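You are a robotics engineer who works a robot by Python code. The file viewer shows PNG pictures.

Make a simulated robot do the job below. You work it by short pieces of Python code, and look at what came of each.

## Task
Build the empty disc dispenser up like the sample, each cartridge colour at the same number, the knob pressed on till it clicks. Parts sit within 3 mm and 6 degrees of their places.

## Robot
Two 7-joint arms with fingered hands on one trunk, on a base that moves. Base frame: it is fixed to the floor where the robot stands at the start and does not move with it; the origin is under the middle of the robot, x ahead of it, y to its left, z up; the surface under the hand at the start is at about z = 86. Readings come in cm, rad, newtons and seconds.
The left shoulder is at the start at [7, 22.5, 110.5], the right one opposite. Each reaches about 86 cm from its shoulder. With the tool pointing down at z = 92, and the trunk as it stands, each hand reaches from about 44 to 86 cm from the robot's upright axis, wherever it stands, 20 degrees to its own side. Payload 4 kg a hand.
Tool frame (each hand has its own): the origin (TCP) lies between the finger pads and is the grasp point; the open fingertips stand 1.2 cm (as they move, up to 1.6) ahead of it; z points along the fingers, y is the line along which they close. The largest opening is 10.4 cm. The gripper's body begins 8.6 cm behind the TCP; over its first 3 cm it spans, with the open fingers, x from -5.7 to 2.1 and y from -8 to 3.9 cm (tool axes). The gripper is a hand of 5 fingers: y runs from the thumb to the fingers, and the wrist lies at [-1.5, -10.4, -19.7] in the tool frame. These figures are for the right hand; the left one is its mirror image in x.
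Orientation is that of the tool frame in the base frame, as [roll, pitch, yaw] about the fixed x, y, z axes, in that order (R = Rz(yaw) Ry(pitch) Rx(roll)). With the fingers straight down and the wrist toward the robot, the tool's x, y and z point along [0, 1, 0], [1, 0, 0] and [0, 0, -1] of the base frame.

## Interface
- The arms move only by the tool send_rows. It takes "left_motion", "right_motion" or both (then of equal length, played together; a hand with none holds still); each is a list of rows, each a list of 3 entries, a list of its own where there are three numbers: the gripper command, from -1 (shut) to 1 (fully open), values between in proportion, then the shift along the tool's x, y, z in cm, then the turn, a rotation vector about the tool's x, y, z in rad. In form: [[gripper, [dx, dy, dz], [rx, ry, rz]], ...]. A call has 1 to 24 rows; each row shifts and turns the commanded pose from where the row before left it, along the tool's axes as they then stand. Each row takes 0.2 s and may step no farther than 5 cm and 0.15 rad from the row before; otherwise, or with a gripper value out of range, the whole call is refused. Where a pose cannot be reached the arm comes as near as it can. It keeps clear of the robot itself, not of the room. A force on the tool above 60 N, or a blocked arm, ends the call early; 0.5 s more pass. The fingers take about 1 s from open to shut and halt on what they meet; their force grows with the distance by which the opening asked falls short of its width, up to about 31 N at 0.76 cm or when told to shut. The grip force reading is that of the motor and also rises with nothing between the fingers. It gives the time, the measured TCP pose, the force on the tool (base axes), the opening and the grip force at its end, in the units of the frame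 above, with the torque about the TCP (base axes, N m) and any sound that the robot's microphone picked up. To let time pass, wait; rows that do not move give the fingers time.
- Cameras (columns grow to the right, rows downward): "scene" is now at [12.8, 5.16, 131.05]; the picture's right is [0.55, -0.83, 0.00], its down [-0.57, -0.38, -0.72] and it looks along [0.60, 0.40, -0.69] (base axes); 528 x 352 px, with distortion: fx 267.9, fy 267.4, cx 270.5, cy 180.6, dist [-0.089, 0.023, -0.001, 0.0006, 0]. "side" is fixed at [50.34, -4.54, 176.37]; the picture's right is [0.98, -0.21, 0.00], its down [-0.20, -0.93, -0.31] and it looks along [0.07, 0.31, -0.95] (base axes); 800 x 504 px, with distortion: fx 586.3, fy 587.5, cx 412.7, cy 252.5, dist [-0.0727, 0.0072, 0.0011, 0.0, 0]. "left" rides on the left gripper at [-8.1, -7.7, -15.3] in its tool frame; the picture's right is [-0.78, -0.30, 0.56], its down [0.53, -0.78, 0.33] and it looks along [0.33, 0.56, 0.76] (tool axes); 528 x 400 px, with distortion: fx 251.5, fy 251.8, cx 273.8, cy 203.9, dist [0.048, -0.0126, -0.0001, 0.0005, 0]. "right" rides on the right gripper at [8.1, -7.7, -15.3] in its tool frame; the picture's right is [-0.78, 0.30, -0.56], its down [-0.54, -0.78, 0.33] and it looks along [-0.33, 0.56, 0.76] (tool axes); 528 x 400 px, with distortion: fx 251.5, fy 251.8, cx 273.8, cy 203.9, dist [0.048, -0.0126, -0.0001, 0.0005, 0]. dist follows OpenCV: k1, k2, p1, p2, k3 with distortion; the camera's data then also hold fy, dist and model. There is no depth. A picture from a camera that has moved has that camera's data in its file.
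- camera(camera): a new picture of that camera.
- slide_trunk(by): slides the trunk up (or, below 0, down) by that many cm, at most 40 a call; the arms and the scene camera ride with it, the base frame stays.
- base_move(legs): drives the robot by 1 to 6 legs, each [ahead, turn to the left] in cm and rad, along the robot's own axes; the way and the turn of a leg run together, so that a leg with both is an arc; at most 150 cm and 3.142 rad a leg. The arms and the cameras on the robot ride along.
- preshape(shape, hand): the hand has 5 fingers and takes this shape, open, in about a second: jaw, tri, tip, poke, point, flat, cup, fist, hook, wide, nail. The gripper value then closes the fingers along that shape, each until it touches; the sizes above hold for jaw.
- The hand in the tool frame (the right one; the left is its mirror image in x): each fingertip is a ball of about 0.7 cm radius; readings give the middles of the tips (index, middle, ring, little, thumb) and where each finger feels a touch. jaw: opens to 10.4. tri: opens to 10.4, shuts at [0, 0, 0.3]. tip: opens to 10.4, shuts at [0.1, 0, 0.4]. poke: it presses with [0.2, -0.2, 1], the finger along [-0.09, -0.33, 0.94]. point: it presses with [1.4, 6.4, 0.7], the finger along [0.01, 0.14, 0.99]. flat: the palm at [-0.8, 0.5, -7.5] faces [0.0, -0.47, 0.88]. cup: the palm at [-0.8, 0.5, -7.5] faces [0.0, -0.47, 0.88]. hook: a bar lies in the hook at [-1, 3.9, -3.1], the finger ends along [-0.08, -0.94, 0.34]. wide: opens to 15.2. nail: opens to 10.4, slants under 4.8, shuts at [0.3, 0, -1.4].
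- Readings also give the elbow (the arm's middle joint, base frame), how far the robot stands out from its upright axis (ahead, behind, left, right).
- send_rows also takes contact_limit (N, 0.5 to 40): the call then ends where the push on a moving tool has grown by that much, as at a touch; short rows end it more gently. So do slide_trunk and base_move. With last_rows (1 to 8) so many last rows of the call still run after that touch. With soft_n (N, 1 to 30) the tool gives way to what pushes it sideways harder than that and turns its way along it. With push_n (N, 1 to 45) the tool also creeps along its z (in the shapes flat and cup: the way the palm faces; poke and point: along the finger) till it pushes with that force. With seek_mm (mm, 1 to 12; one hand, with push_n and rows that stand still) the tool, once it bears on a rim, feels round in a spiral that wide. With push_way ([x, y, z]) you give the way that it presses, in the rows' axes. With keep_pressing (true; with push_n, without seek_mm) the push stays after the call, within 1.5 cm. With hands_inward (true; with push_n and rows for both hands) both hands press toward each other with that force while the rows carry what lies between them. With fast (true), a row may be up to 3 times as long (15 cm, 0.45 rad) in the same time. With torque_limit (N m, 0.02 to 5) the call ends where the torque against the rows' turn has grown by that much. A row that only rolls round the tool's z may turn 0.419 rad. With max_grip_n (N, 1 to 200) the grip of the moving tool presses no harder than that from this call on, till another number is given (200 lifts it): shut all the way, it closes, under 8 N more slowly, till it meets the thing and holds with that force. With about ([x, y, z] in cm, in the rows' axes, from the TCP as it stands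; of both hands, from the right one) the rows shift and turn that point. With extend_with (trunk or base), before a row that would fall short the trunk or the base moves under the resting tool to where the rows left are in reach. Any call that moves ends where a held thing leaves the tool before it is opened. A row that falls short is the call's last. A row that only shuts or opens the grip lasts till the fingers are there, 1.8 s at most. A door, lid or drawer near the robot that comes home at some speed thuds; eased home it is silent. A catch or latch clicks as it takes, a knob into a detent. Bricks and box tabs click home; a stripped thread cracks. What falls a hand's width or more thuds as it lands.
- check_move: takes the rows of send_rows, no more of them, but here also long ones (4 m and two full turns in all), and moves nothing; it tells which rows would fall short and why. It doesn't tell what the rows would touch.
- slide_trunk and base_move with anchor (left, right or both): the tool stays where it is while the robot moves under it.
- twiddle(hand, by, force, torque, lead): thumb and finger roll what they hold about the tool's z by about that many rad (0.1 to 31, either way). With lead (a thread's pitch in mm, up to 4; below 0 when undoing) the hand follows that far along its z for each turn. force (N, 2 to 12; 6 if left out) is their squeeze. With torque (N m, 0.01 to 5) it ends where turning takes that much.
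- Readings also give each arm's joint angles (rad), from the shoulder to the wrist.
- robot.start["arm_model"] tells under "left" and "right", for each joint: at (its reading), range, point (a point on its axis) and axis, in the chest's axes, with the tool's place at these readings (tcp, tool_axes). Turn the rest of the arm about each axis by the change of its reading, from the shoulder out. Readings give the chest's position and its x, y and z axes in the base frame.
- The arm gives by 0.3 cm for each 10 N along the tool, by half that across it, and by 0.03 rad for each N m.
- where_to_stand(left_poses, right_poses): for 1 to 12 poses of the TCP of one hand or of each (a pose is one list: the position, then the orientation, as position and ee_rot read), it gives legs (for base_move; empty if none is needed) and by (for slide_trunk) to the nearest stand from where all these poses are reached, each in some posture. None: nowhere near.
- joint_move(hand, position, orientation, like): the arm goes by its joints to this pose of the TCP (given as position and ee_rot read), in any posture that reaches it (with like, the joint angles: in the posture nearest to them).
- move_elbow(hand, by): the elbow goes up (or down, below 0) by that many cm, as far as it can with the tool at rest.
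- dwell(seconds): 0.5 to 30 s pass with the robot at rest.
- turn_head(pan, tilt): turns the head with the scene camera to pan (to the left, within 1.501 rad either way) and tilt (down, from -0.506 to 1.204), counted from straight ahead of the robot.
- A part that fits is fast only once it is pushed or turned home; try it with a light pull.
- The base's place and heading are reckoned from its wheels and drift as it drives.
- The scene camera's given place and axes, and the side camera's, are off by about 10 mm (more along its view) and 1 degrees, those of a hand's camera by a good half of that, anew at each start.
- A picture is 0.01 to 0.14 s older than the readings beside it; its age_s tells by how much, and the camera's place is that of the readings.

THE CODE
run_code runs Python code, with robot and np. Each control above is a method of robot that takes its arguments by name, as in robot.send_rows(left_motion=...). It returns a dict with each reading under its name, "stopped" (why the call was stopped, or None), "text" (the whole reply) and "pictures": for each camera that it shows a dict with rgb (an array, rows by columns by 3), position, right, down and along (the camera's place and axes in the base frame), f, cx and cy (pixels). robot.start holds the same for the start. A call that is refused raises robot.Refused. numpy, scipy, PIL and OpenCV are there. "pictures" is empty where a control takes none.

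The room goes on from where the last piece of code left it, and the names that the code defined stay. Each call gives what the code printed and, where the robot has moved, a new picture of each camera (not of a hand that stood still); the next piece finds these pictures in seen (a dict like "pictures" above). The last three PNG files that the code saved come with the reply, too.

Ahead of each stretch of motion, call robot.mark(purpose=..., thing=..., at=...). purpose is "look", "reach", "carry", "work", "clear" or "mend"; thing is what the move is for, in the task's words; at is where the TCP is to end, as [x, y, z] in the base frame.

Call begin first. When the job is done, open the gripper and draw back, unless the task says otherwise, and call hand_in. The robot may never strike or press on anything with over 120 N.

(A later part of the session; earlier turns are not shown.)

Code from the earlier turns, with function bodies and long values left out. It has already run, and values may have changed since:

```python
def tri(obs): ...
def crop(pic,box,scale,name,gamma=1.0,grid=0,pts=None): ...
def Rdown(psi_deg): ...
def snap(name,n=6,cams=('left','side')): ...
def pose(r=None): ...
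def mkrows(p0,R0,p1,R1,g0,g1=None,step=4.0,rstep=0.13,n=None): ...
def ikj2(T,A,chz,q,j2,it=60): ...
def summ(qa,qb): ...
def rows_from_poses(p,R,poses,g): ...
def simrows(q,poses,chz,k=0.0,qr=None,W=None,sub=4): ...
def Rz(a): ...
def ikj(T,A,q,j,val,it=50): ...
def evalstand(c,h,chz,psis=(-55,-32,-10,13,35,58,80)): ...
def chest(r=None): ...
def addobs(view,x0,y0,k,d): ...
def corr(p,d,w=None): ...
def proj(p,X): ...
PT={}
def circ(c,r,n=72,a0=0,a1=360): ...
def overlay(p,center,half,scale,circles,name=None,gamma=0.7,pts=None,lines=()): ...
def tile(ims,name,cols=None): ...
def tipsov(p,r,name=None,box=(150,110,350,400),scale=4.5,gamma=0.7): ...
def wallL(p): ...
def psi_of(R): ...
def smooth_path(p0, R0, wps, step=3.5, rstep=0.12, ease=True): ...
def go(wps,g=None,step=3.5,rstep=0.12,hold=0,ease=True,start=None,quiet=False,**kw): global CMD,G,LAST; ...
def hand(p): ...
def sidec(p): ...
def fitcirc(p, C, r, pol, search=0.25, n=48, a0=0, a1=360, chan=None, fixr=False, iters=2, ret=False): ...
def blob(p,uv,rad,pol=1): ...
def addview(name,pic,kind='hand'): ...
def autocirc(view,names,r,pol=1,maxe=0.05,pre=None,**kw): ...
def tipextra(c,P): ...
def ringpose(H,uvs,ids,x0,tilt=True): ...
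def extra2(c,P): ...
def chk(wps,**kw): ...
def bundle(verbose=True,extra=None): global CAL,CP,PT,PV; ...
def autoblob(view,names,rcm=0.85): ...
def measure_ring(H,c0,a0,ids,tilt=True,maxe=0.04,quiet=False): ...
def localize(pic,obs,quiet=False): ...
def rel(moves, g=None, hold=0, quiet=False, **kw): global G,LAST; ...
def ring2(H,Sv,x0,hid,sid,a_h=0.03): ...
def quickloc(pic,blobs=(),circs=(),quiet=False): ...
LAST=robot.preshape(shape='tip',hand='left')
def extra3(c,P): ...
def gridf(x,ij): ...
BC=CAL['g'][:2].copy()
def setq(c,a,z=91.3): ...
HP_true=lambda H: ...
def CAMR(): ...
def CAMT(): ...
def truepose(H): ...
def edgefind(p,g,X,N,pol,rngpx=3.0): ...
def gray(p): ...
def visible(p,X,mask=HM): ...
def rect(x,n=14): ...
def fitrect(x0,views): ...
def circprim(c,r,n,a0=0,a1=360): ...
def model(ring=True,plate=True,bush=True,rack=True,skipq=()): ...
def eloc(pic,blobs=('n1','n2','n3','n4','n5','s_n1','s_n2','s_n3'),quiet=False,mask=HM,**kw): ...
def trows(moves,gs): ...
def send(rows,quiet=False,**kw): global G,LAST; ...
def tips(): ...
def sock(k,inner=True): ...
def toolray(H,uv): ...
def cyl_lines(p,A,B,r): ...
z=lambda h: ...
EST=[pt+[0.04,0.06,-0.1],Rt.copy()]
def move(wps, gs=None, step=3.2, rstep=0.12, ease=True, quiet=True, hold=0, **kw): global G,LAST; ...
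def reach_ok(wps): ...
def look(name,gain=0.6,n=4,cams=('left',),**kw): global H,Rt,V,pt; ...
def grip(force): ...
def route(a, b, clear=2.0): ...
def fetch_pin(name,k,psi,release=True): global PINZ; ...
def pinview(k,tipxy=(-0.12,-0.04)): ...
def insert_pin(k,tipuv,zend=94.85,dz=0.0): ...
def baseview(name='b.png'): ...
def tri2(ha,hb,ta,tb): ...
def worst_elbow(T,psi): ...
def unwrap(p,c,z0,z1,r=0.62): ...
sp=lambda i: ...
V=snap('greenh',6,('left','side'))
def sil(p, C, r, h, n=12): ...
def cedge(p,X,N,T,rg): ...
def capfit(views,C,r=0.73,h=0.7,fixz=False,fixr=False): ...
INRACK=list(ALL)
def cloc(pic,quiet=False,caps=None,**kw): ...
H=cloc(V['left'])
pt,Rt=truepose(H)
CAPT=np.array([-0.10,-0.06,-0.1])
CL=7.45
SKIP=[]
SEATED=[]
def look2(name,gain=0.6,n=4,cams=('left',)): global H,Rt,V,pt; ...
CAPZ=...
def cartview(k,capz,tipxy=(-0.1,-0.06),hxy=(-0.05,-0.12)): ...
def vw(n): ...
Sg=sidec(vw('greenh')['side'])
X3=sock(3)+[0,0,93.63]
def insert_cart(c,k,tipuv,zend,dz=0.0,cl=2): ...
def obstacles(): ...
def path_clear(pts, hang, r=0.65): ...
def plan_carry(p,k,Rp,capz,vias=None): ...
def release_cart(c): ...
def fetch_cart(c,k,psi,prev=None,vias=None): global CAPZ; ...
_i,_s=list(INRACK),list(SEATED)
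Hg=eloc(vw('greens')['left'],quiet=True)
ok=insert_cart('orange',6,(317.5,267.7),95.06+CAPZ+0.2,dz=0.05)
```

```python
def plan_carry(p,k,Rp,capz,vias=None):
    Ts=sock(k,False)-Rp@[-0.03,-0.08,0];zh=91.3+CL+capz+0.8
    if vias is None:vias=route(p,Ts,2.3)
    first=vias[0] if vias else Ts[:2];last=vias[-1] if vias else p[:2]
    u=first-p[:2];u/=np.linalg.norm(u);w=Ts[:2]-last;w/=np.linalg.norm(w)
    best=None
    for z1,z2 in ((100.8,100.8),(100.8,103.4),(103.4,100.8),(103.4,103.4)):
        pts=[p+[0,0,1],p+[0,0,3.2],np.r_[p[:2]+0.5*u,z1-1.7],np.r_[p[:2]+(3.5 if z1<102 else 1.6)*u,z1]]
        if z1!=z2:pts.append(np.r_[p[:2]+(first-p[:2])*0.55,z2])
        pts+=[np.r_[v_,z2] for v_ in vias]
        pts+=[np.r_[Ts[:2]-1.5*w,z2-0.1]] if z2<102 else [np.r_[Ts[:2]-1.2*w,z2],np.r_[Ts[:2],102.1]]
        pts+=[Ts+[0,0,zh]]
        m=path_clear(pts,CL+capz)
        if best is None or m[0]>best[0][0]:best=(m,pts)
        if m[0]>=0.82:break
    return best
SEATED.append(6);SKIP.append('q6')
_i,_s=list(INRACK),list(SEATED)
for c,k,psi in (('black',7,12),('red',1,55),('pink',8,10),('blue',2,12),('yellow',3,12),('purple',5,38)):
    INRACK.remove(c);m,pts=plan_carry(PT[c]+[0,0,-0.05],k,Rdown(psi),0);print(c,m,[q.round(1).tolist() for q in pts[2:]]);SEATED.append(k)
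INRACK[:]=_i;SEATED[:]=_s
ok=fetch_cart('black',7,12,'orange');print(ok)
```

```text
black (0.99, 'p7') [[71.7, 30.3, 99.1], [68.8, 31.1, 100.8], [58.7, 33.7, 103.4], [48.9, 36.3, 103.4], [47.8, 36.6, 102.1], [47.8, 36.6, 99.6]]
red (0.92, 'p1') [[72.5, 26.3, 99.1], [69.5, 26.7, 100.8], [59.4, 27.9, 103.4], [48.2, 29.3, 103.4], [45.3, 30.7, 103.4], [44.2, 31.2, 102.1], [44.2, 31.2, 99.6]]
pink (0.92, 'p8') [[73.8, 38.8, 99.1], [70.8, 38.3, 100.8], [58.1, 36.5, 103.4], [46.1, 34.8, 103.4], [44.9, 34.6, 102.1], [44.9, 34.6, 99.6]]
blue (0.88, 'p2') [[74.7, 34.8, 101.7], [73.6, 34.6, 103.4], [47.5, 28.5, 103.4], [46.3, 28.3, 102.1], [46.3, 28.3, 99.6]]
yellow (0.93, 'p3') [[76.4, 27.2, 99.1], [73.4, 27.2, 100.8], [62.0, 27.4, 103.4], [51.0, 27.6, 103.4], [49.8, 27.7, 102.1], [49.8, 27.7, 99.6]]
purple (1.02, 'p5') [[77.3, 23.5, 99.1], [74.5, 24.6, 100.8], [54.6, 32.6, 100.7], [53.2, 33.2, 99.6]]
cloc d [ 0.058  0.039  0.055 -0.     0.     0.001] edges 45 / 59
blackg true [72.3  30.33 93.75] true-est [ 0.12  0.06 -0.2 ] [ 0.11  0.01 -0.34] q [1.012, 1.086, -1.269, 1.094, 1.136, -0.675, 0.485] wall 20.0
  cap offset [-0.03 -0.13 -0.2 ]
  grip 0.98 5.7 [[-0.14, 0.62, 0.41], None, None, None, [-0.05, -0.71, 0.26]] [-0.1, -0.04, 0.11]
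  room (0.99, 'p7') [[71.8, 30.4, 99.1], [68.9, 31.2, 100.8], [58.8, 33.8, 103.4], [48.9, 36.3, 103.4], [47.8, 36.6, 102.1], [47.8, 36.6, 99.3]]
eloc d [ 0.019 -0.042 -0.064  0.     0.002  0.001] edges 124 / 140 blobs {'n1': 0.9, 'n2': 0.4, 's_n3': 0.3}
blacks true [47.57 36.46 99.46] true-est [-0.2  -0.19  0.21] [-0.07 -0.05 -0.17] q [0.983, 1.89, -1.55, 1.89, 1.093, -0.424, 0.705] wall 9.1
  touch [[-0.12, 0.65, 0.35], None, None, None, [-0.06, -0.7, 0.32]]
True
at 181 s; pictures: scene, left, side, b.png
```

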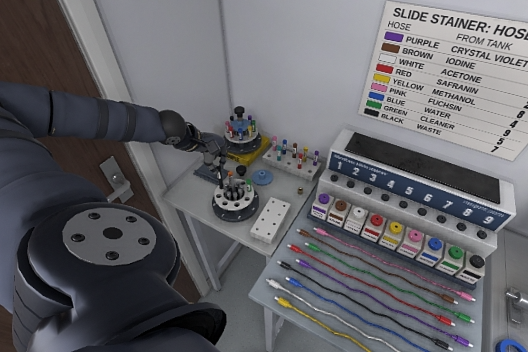

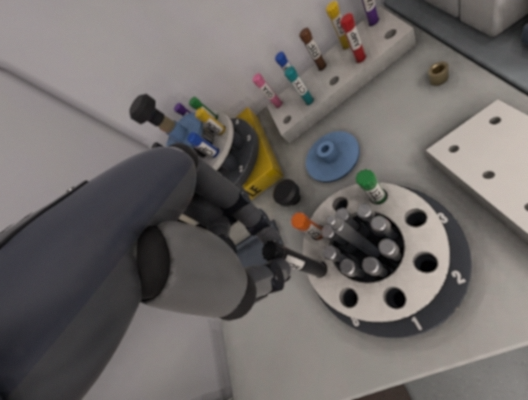

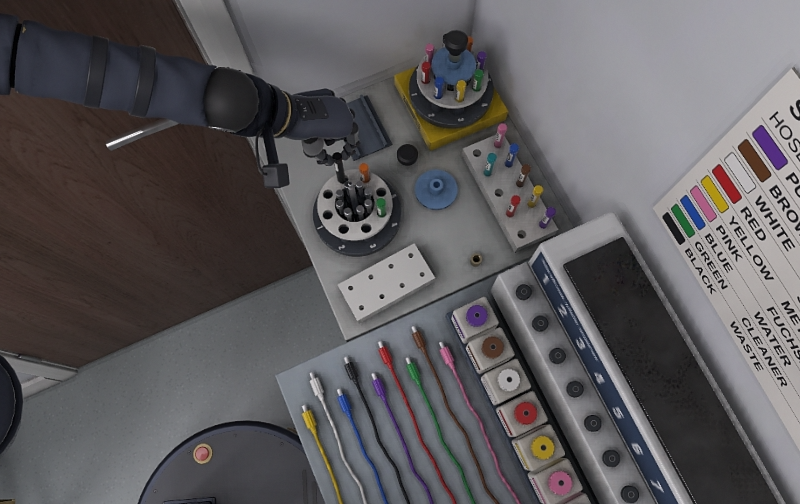

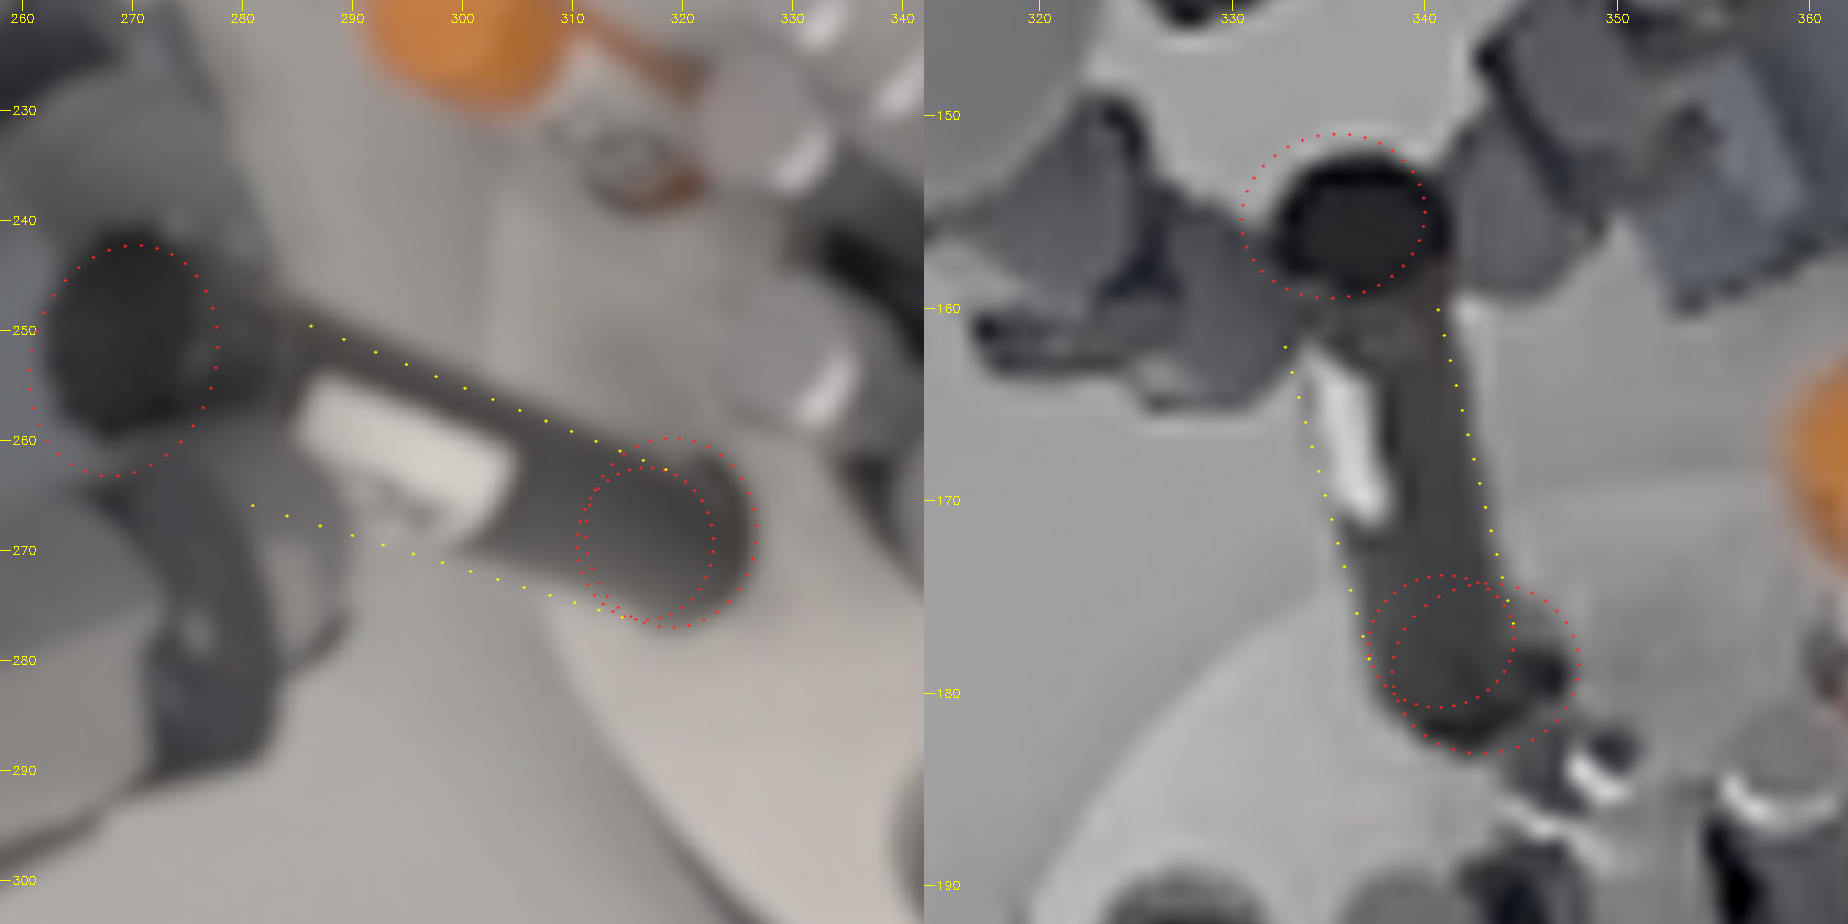

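```python
hd,tp=tri2((269.6,251.3),(336.5,155.9),(317.8,269.2),(341.0,177.9))
CAPZ=-0.18
robot.mark(purpose='work',thing='black cartridge into socket 7',at=[*sock(7,False)[:2],95.1])
ok=insert_cart('black',7,(317.8,269.2),95.06+CAPZ+0.22,dz=0.08);print(ok)
```

```text
head [-0.08  0.02 -0.12] [0.05, 0.05]
tip [-0.08 -0.18  7.22] [0.01, 0.01]
tip in tool [-0.04 -0.14  7.35]
shift [0.19 0.15]
eloc d [ 0.043 -0.078 -0.096  0.     0.001 -0.001] edges 119 / 134 blobs {'n1': 0.8, 'n2': 0.5, 's_n3': 0.4}
in_black true [47.99 36.65 94.99] true-est [ 0.17 -0.02 -0.11] [-0.02  0.03  0.38] q [1.004, 1.801, -1.674, 1.817, 0.892, -0.353, 0.897] wall 9.2
  depth under ring top 3.66 F [-0.8, 0.1, 0.1] socket in tool [ 0.02 -0.29  3.69] [[-0.01, 0.69, 0.22], None, None, None, [-0.11, -0.75, 0.32]]
True
at 183 s; pictures: scene, left, side, b.png
```

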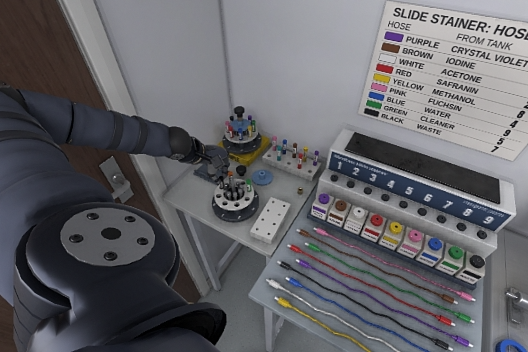

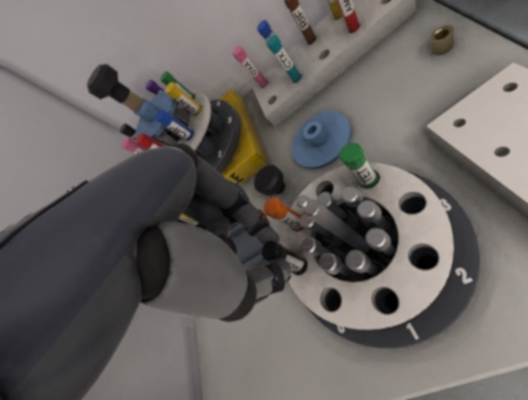

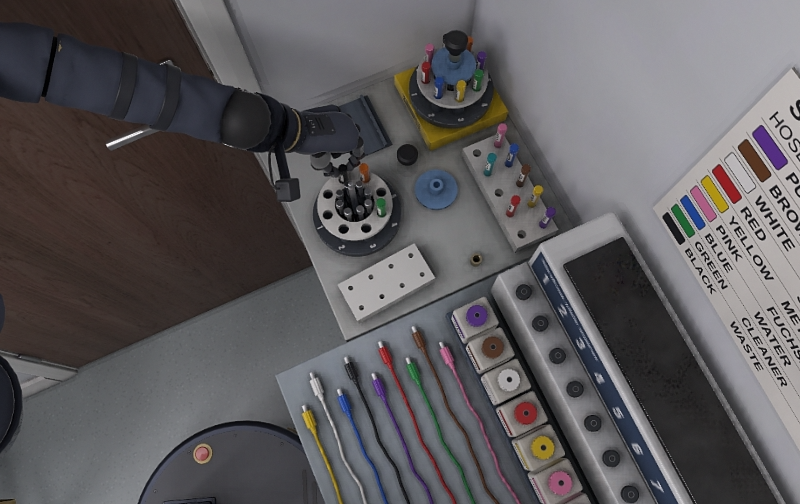

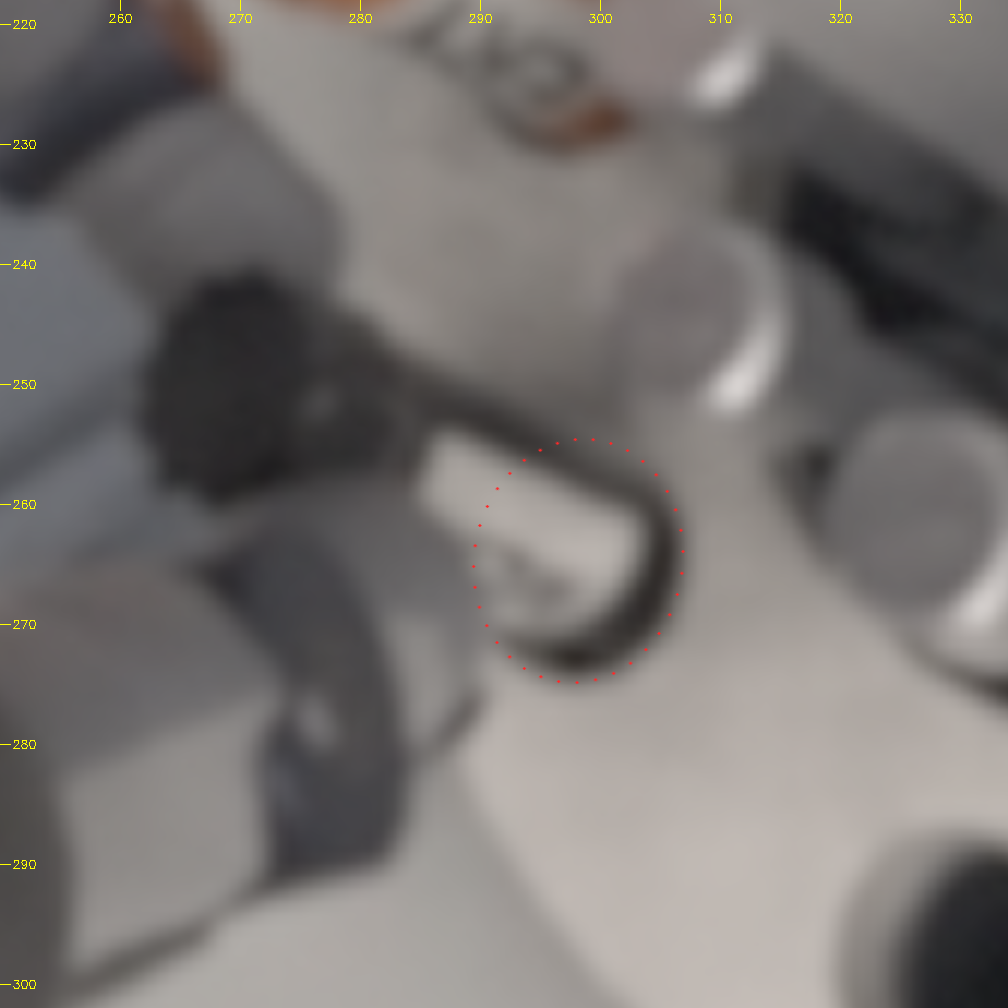

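```python
SEATED.append(7);SKIP.append('q7')
ok=fetch_cart('red',1,52,'black');print(ok)
```

```text
cloc d [-0.102  0.094  0.071 -0.001 -0.001  0.   ] edges 23 / 32
redg true [72.98 26.6  93.89] true-est [ 0.02  0.24 -0.07] [0.24 0.06 0.15] q [1.141, 0.918, -1.412, 1.129, 0.738, -1.15, 1.473] wall 24.7
  cap offset [-0.13 -0.2  -0.08]
  grip 1.01 6.1 [[-0.15, 0.42, 0.46], None, None, None, [-0.2, -0.89, 0.34]] [0.1, -0.13, 0.18]
  room (0.92, 'p1') [[72.5, 26.5, 99.1], [69.5, 26.9, 100.8], [59.4, 28.0, 103.4], [48.2, 29.2, 103.4], [45.3, 30.7, 103.4], [44.2, 31.2, 102.1], [44.2, 31.2, 99.4]]
eloc d [ 0.1   -0.052 -0.076 -0.     0.001 -0.001] edges 101 / 110 blobs {'n2': 0.3, 'n3': 0.1, 's_n1': 0.1, 's_n2': 0.2, 's_n3': 0.2}
reds true [44.24 31.08 99.33] true-est [-0.01 -0.1  -0.04] [0.12 0.06 0.1 ] q [0.995, 1.806, -1.538, 2.22, 0.614, -1.14, 1.833] wall 9.1
  touch [[-0.08, 0.51, 0.32], None, None, None, [-0.27, -0.95, 0.3]]
True
at 194 s; pictures: scene, left, side, b.png
```

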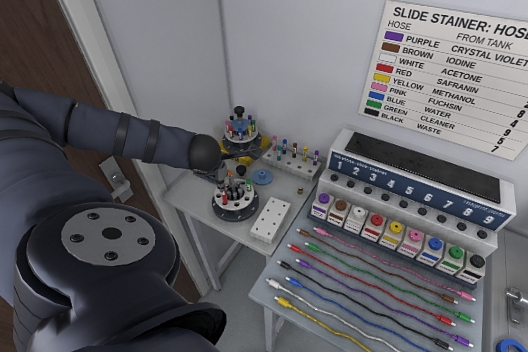

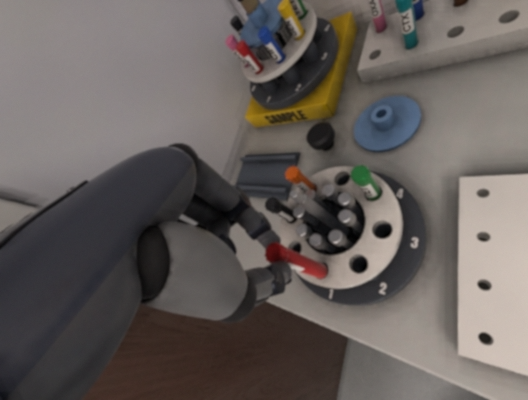

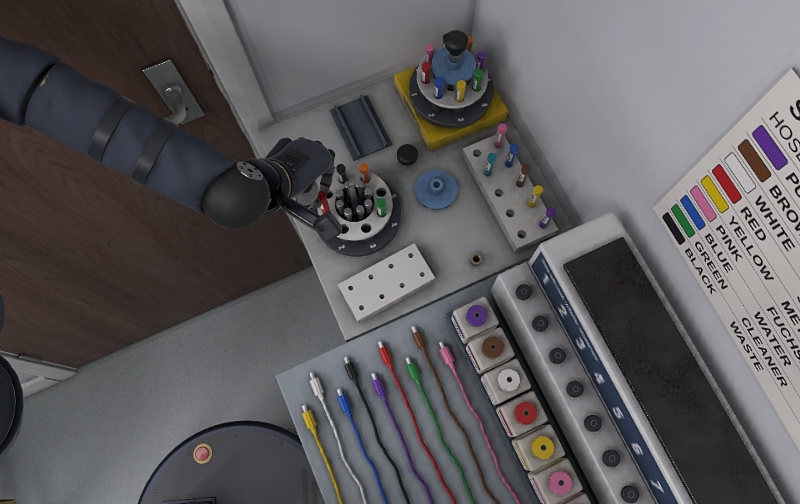

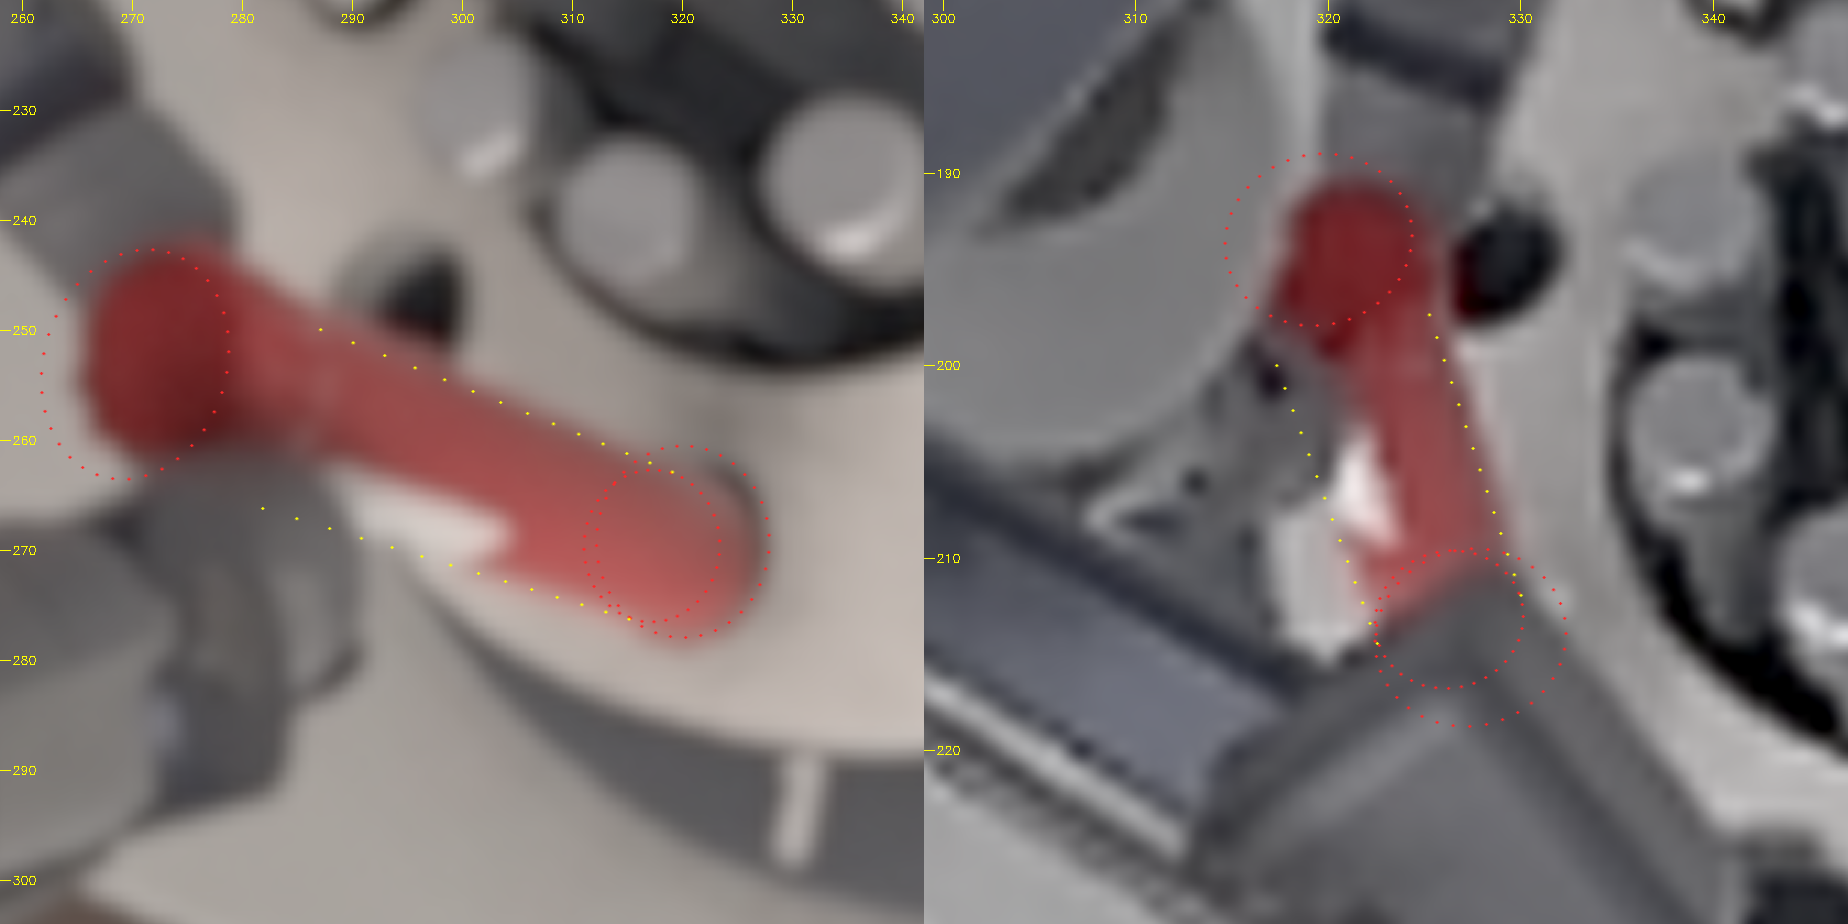

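```python
hd,tp=tri2((273.4,252.6),(321.2,194.6),(319.6,271.3),(325.9,214.2))
o_,d_=toolray(H,(319.6,271.3))
for zt in (7.3,7.45,7.6):X=o_+d_*(zt-o_[2])/d_[2];print(X.round(2),proj(sidec(V['side']),pt+Rt@X).round(1))
print(CAPZ)
```

```text
head [-0.36 -0.22 -0.23] [0.04, 0.04]
tip [ 1.02  0.63 10.56] [0.0, 0.0]
[-0.14 -0.39  7.3 ] [[326.4 214.8]]
[-0.09 -0.35  7.45] [[326.3 214.8]]
[-0.04 -0.3   7.6 ] [[326.3 214.8]]
-0.17538499269900495
at 194 s; pictures: none, as the robot has not moved
```

```python
def insert_cart(c,k,tipuv,zend,dz=0.0,cl=2,head=None):
    o_,d_=toolray(H,tipuv);zt=CAPZ+CL+dz;tip=o_+d_*(zt-o_[2])/d_[2];print('tip in tool',tip.round(2))
    p,R=EST;T=sock(k,False)-R@[tip[0],tip[1],0];zs=91.3+zt;print('shift',(T-p)[:2].round(2))
    hd=np.array([-0.08,-0.1]) if head is None else np.array(head[:2])
    T2=sock(k,False)-R@np.r_[0.35*tip[:2]+0.65*hd,0]
    wps=[(T+[0,0,zs+0.35],R),(T+[0,0,zs-0.1],R),(T+[0,0,zs-0.7],R),(T+[0,0,zs-1.3],R),(T2+[0,0,zend],R)]
    ok=move(wps,step=0.9,ease=False,contact_limit=cl)
    look(f'in_{c}',1.0 if not ok else 0.5,skipq=SKIP+[f'q{k}']);print('  depth under ring top',round(zs-pt[2],2),'F',LAST['left_wrist_force'],'socket in tool',(Rt.T@(sock(k,False)+[0,0,91.3]-pt)).round(2),LAST.get('left_touch'))
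    overlay(H,(292,260),42,10,[(PT[f'q{k}'],0.78)],'b.png',0.6)
    return ok
robot.mark(purpose='work',thing='red cartridge into socket 1',at=[*sock(1,False)[:2],95.2])
ok=insert_cart('red',1,(319.6,271.3),95.06+CAPZ+0.35,dz=0.1,head=(-0.28,-0.22));print(ok)
```

```text
tip in tool [-0.12 -0.37  7.37]
shift [0.12 0.35]
eloc d [-0.044 -0.007  0.074 -0.002 -0.001  0.002] edges 95 / 97 blobs {'n2': 0.2, 'n3': 0.3, 's_n1': 0.1, 's_n2': 0.2, 's_n3': 0.6}
in_red true [44.17 31.4  95.27] true-est [-0.05 -0.05  0.03] [0.2  0.08 0.01] q [0.941, 1.738, -1.613, 2.154, 0.503, -1.084, 1.937] wall 9.6
  depth under ring top 3.41 F [0.1, -0.2, -0.6] socket in tool [-0.25 -0.21  3.97] [[0.0, 0.51, 0.48], None, None, None, [-0.25, -0.88, 0.3]]
True
at 196 s; pictures: scene, left, side, b.png
```

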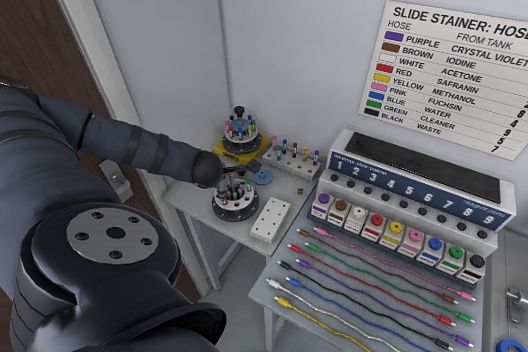

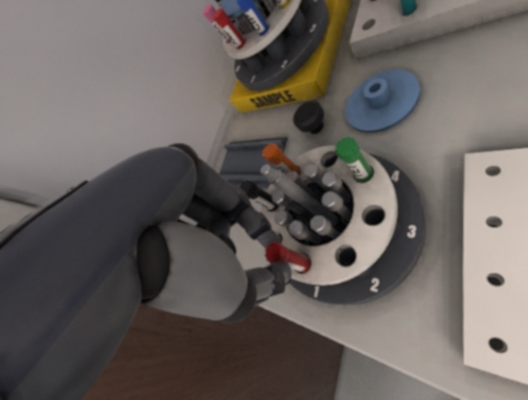

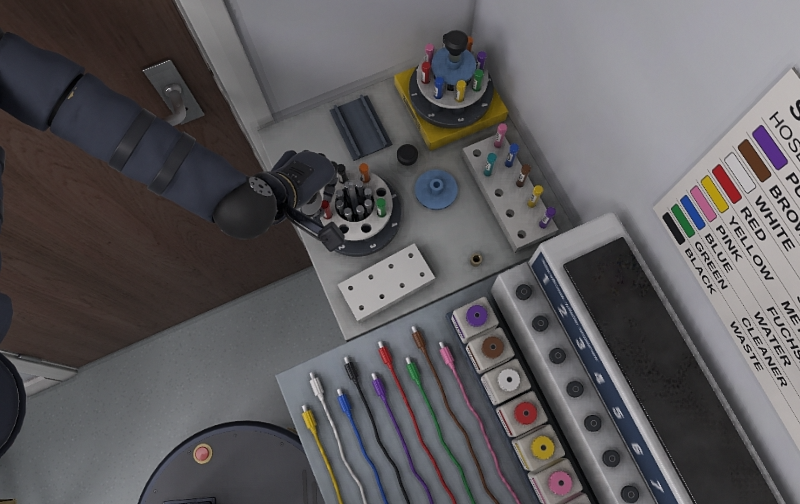

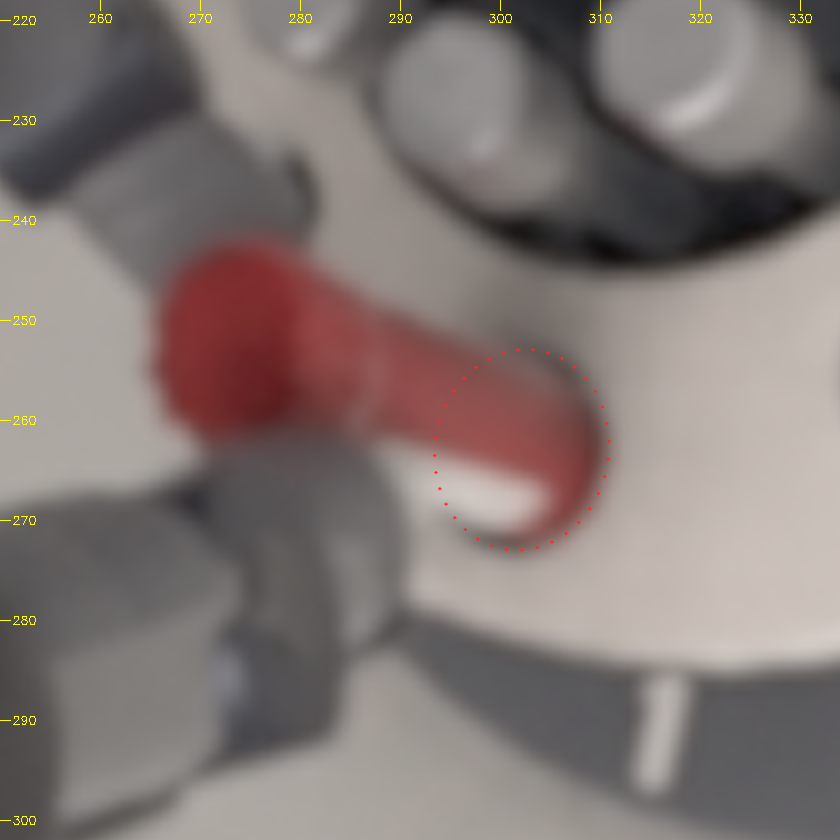

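```python
SEATED.append(1);SKIP.append('q1')
ok=fetch_cart('pink',8,12,'red');print(ok)
```

```text
cloc d [ 0.07   0.106 -0.032 -0.     0.001  0.002] edges 55 / 64
pinkg true [74.43 39.   93.79] true-est [ 0.08  0.04 -0.17] [ 0.12 -0.13  0.18] q [1.089, 0.93, -1.227, 0.541, 1.564, -0.658, -0.154] wall 23.8
  cap offset [-0.02 -0.08 -0.17]
  grip 1.04 5.3 [[-0.11, 0.67, 0.36], None, None, None, [-0.09, -0.63, 0.27]] [0.15, -0.06, -0.13]
  room (0.93, 'p8') [[73.9, 38.9, 99.1], [70.9, 38.5, 100.8], [58.2, 36.6, 103.4], [46.1, 34.8, 103.4], [44.9, 34.6, 102.1], [44.9, 34.6, 99.3]]
eloc d [ 0.061 -0.004 -0.093 -0.001  0.001  0.   ] edges 121 / 129 blobs {'n1': 0.6, 'n2': 0.5, 's_n3': 0.3}
pinks true [44.93 34.57 99.47] true-est [ 0.04 -0.04  0.19] [-0.12  0.03  0.25] q [1.134, 1.955, -1.698, 2.004, 0.962, -0.466, 0.799] wall 8.9
  touch [[-0.16, 0.81, 0.37], None, None, None, [-0.15, -0.68, 0.23]]
True
at 207 s; pictures: scene, left, side, b.png
```

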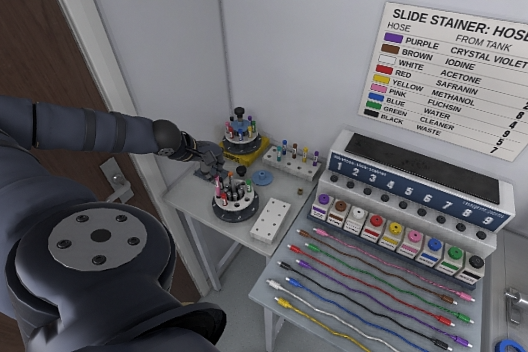

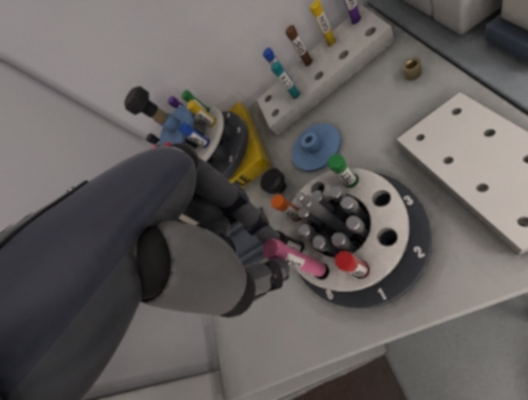

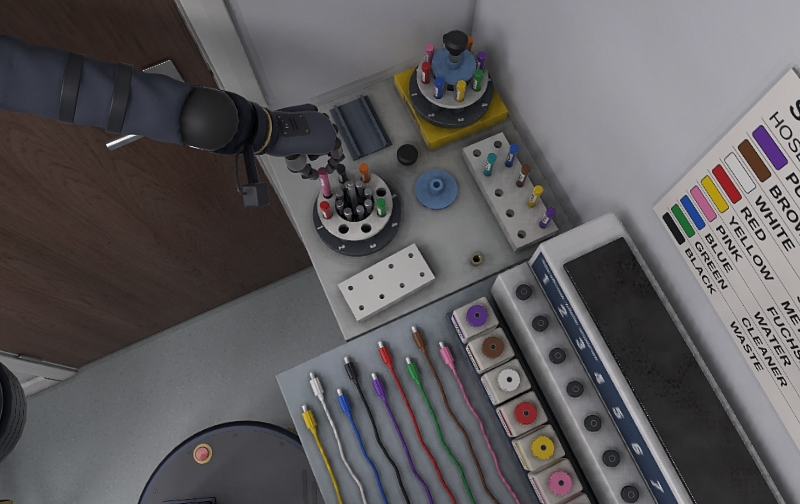

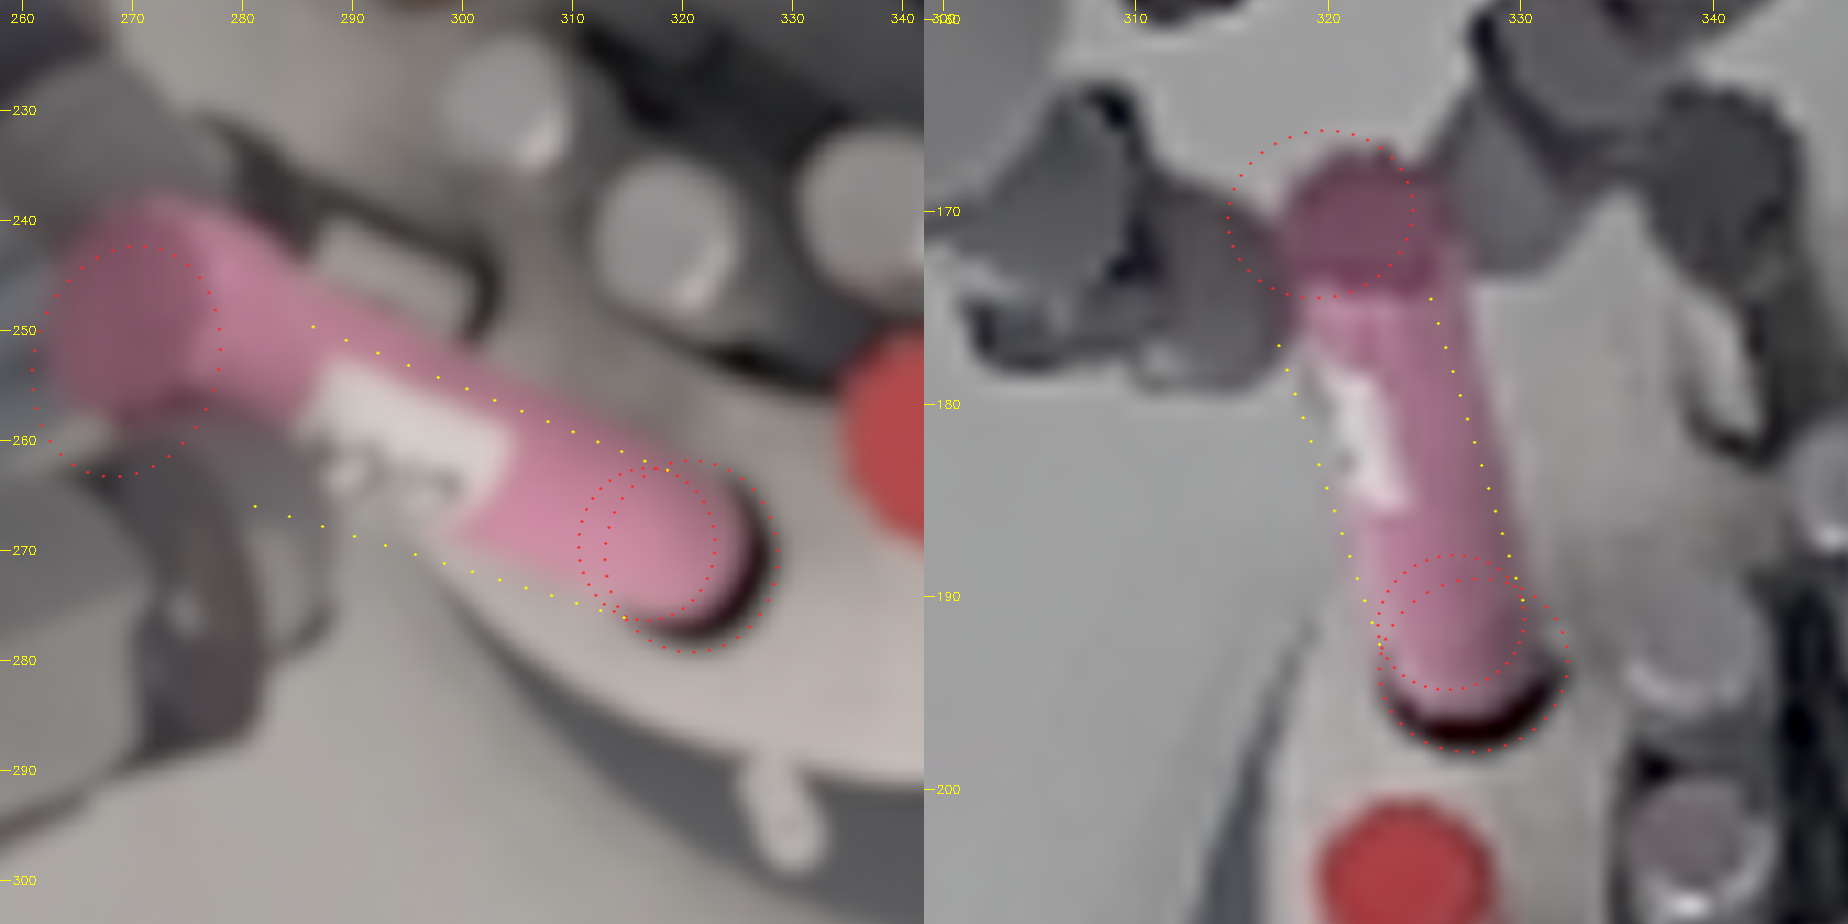

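```python
hd,tp=tri2((270.2,248.7),(322.0,170.8),(320.0,268.8),(327.2,192.6))
CAPZ=-0.15
robot.mark(purpose='work',thing='pink cartridge into socket 8',at=[*sock(8,False)[:2],95.2])
ok=insert_cart('pink',8,(320.0,268.8),95.06+CAPZ+0.35,dz=0.1,head=hd);print(ok)
```

```text
head [-0.18  0.17 -0.12] [0.04, 0.04]
tip [-0.15 -0.13  7.5 ] [0.04, 0.04]
tip in tool [-0.23 -0.18  7.4 ]
shift [0.03 0.25]
eloc d [ 0.031 -0.068 -0.013 -0.     0.001  0.001] edges 112 / 126 blobs {'n1': 0.5, 'n2': 0.4, 's_n2': 0.3, 's_n3': 0.4}
in_pink true [44.73 34.8  95.27] true-est [-0.01  0.05  0.01] [0.04 0.08 0.11] q [1.187, 1.888, -1.861, 1.941, 0.757, -0.393, 0.97] wall 8.7
  depth under ring top 3.43 F [0.8, 0.1, -0.8] socket in tool [-0.24  0.05  3.97] [[-0.11, 0.8, 0.34], None, None, None, [-0.14, -0.64, 0.35]]
True
at 210 s; pictures: scene, left, side, b.png
```

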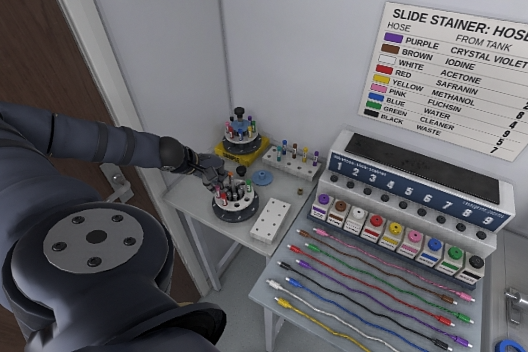

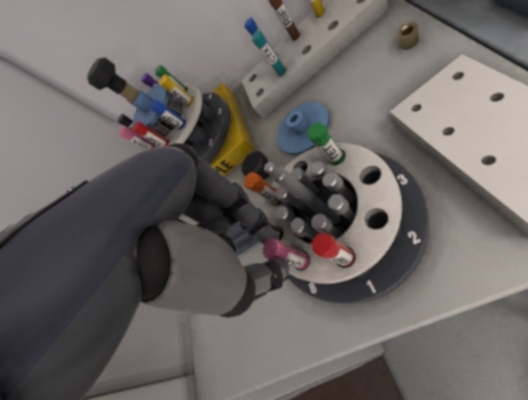

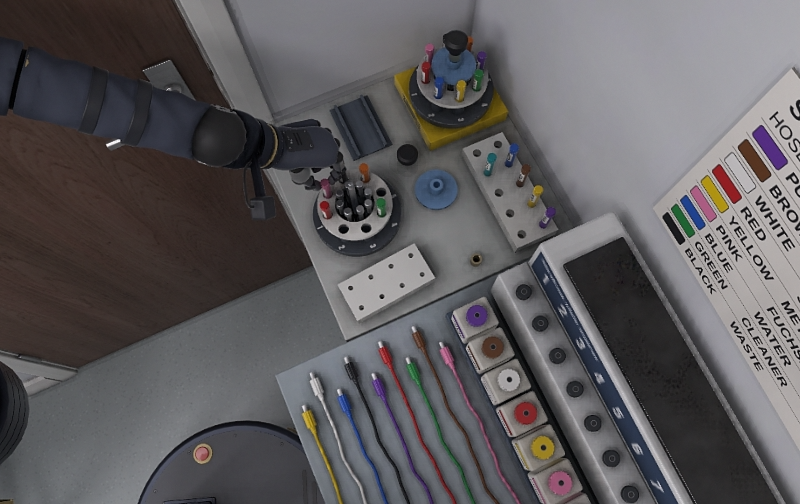

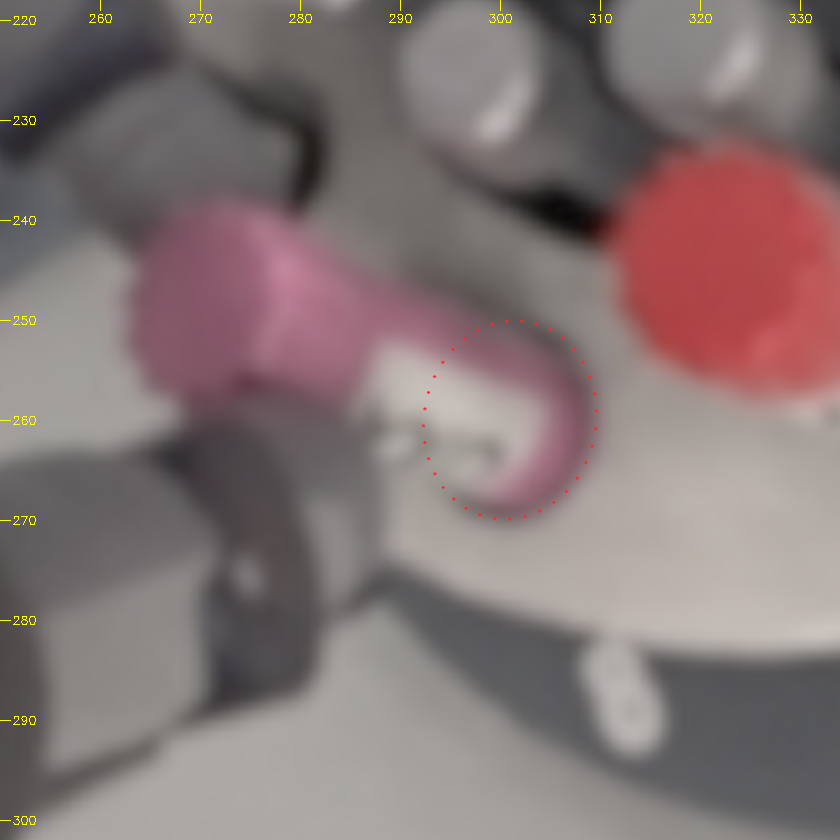

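```python
Hgg=hand(vw('greeng')['left']);print(vw('greeng')['r']['left_fingertips'],vw('greeng')['r']['left_opening'])
crop(Hgg,(190,200,320,350),7,'a.png',0.55,10)
for uv in [(293,283),(291,292),(287,297),(286,307),(270,311),(256,318),(250,325),(235,333)]:
    o_,d_=toolray(Hgg,uv);print(uv,[(o_+d_*(x-o_[0])/d_[0]).round(2).tolist() for x in (0.0,0.5)])
```

```text
[[0.15, 2.19, 0.41], [0.79, -0.31, -4.72], [2.49, -0.7, -5.57], [3.51, -0.86, -6.24], [-0.02, -2.2, 0.3]] 2.74
(293, 283) [[0.0, -2.0, 1.76], [0.5, -1.67, 2.77]]
(291, 292) [[0.0, -2.69, 1.04], [0.5, -2.4, 2.02]]
(287, 297) [[0.0, -3.06, 0.32], [0.5, -2.8, 1.24]]
(286, 307) [[0.0, -3.68, -0.18], [0.5, -3.46, 0.71]]
(270, 311) [[0.0, -3.94, -1.97], [0.5, -3.74, -1.19]]
(256, 318) [[0.0, -4.29, -3.33], [0.5, -4.11, -2.64]]
(250, 325) [[0.0, -4.6, -3.9], [0.5, -4.44, -3.25]]
(235, 333) [[0.0, -4.88, -5.01], [0.5, -4.74, -4.43]]
at 210 s; pictures: a.png
```

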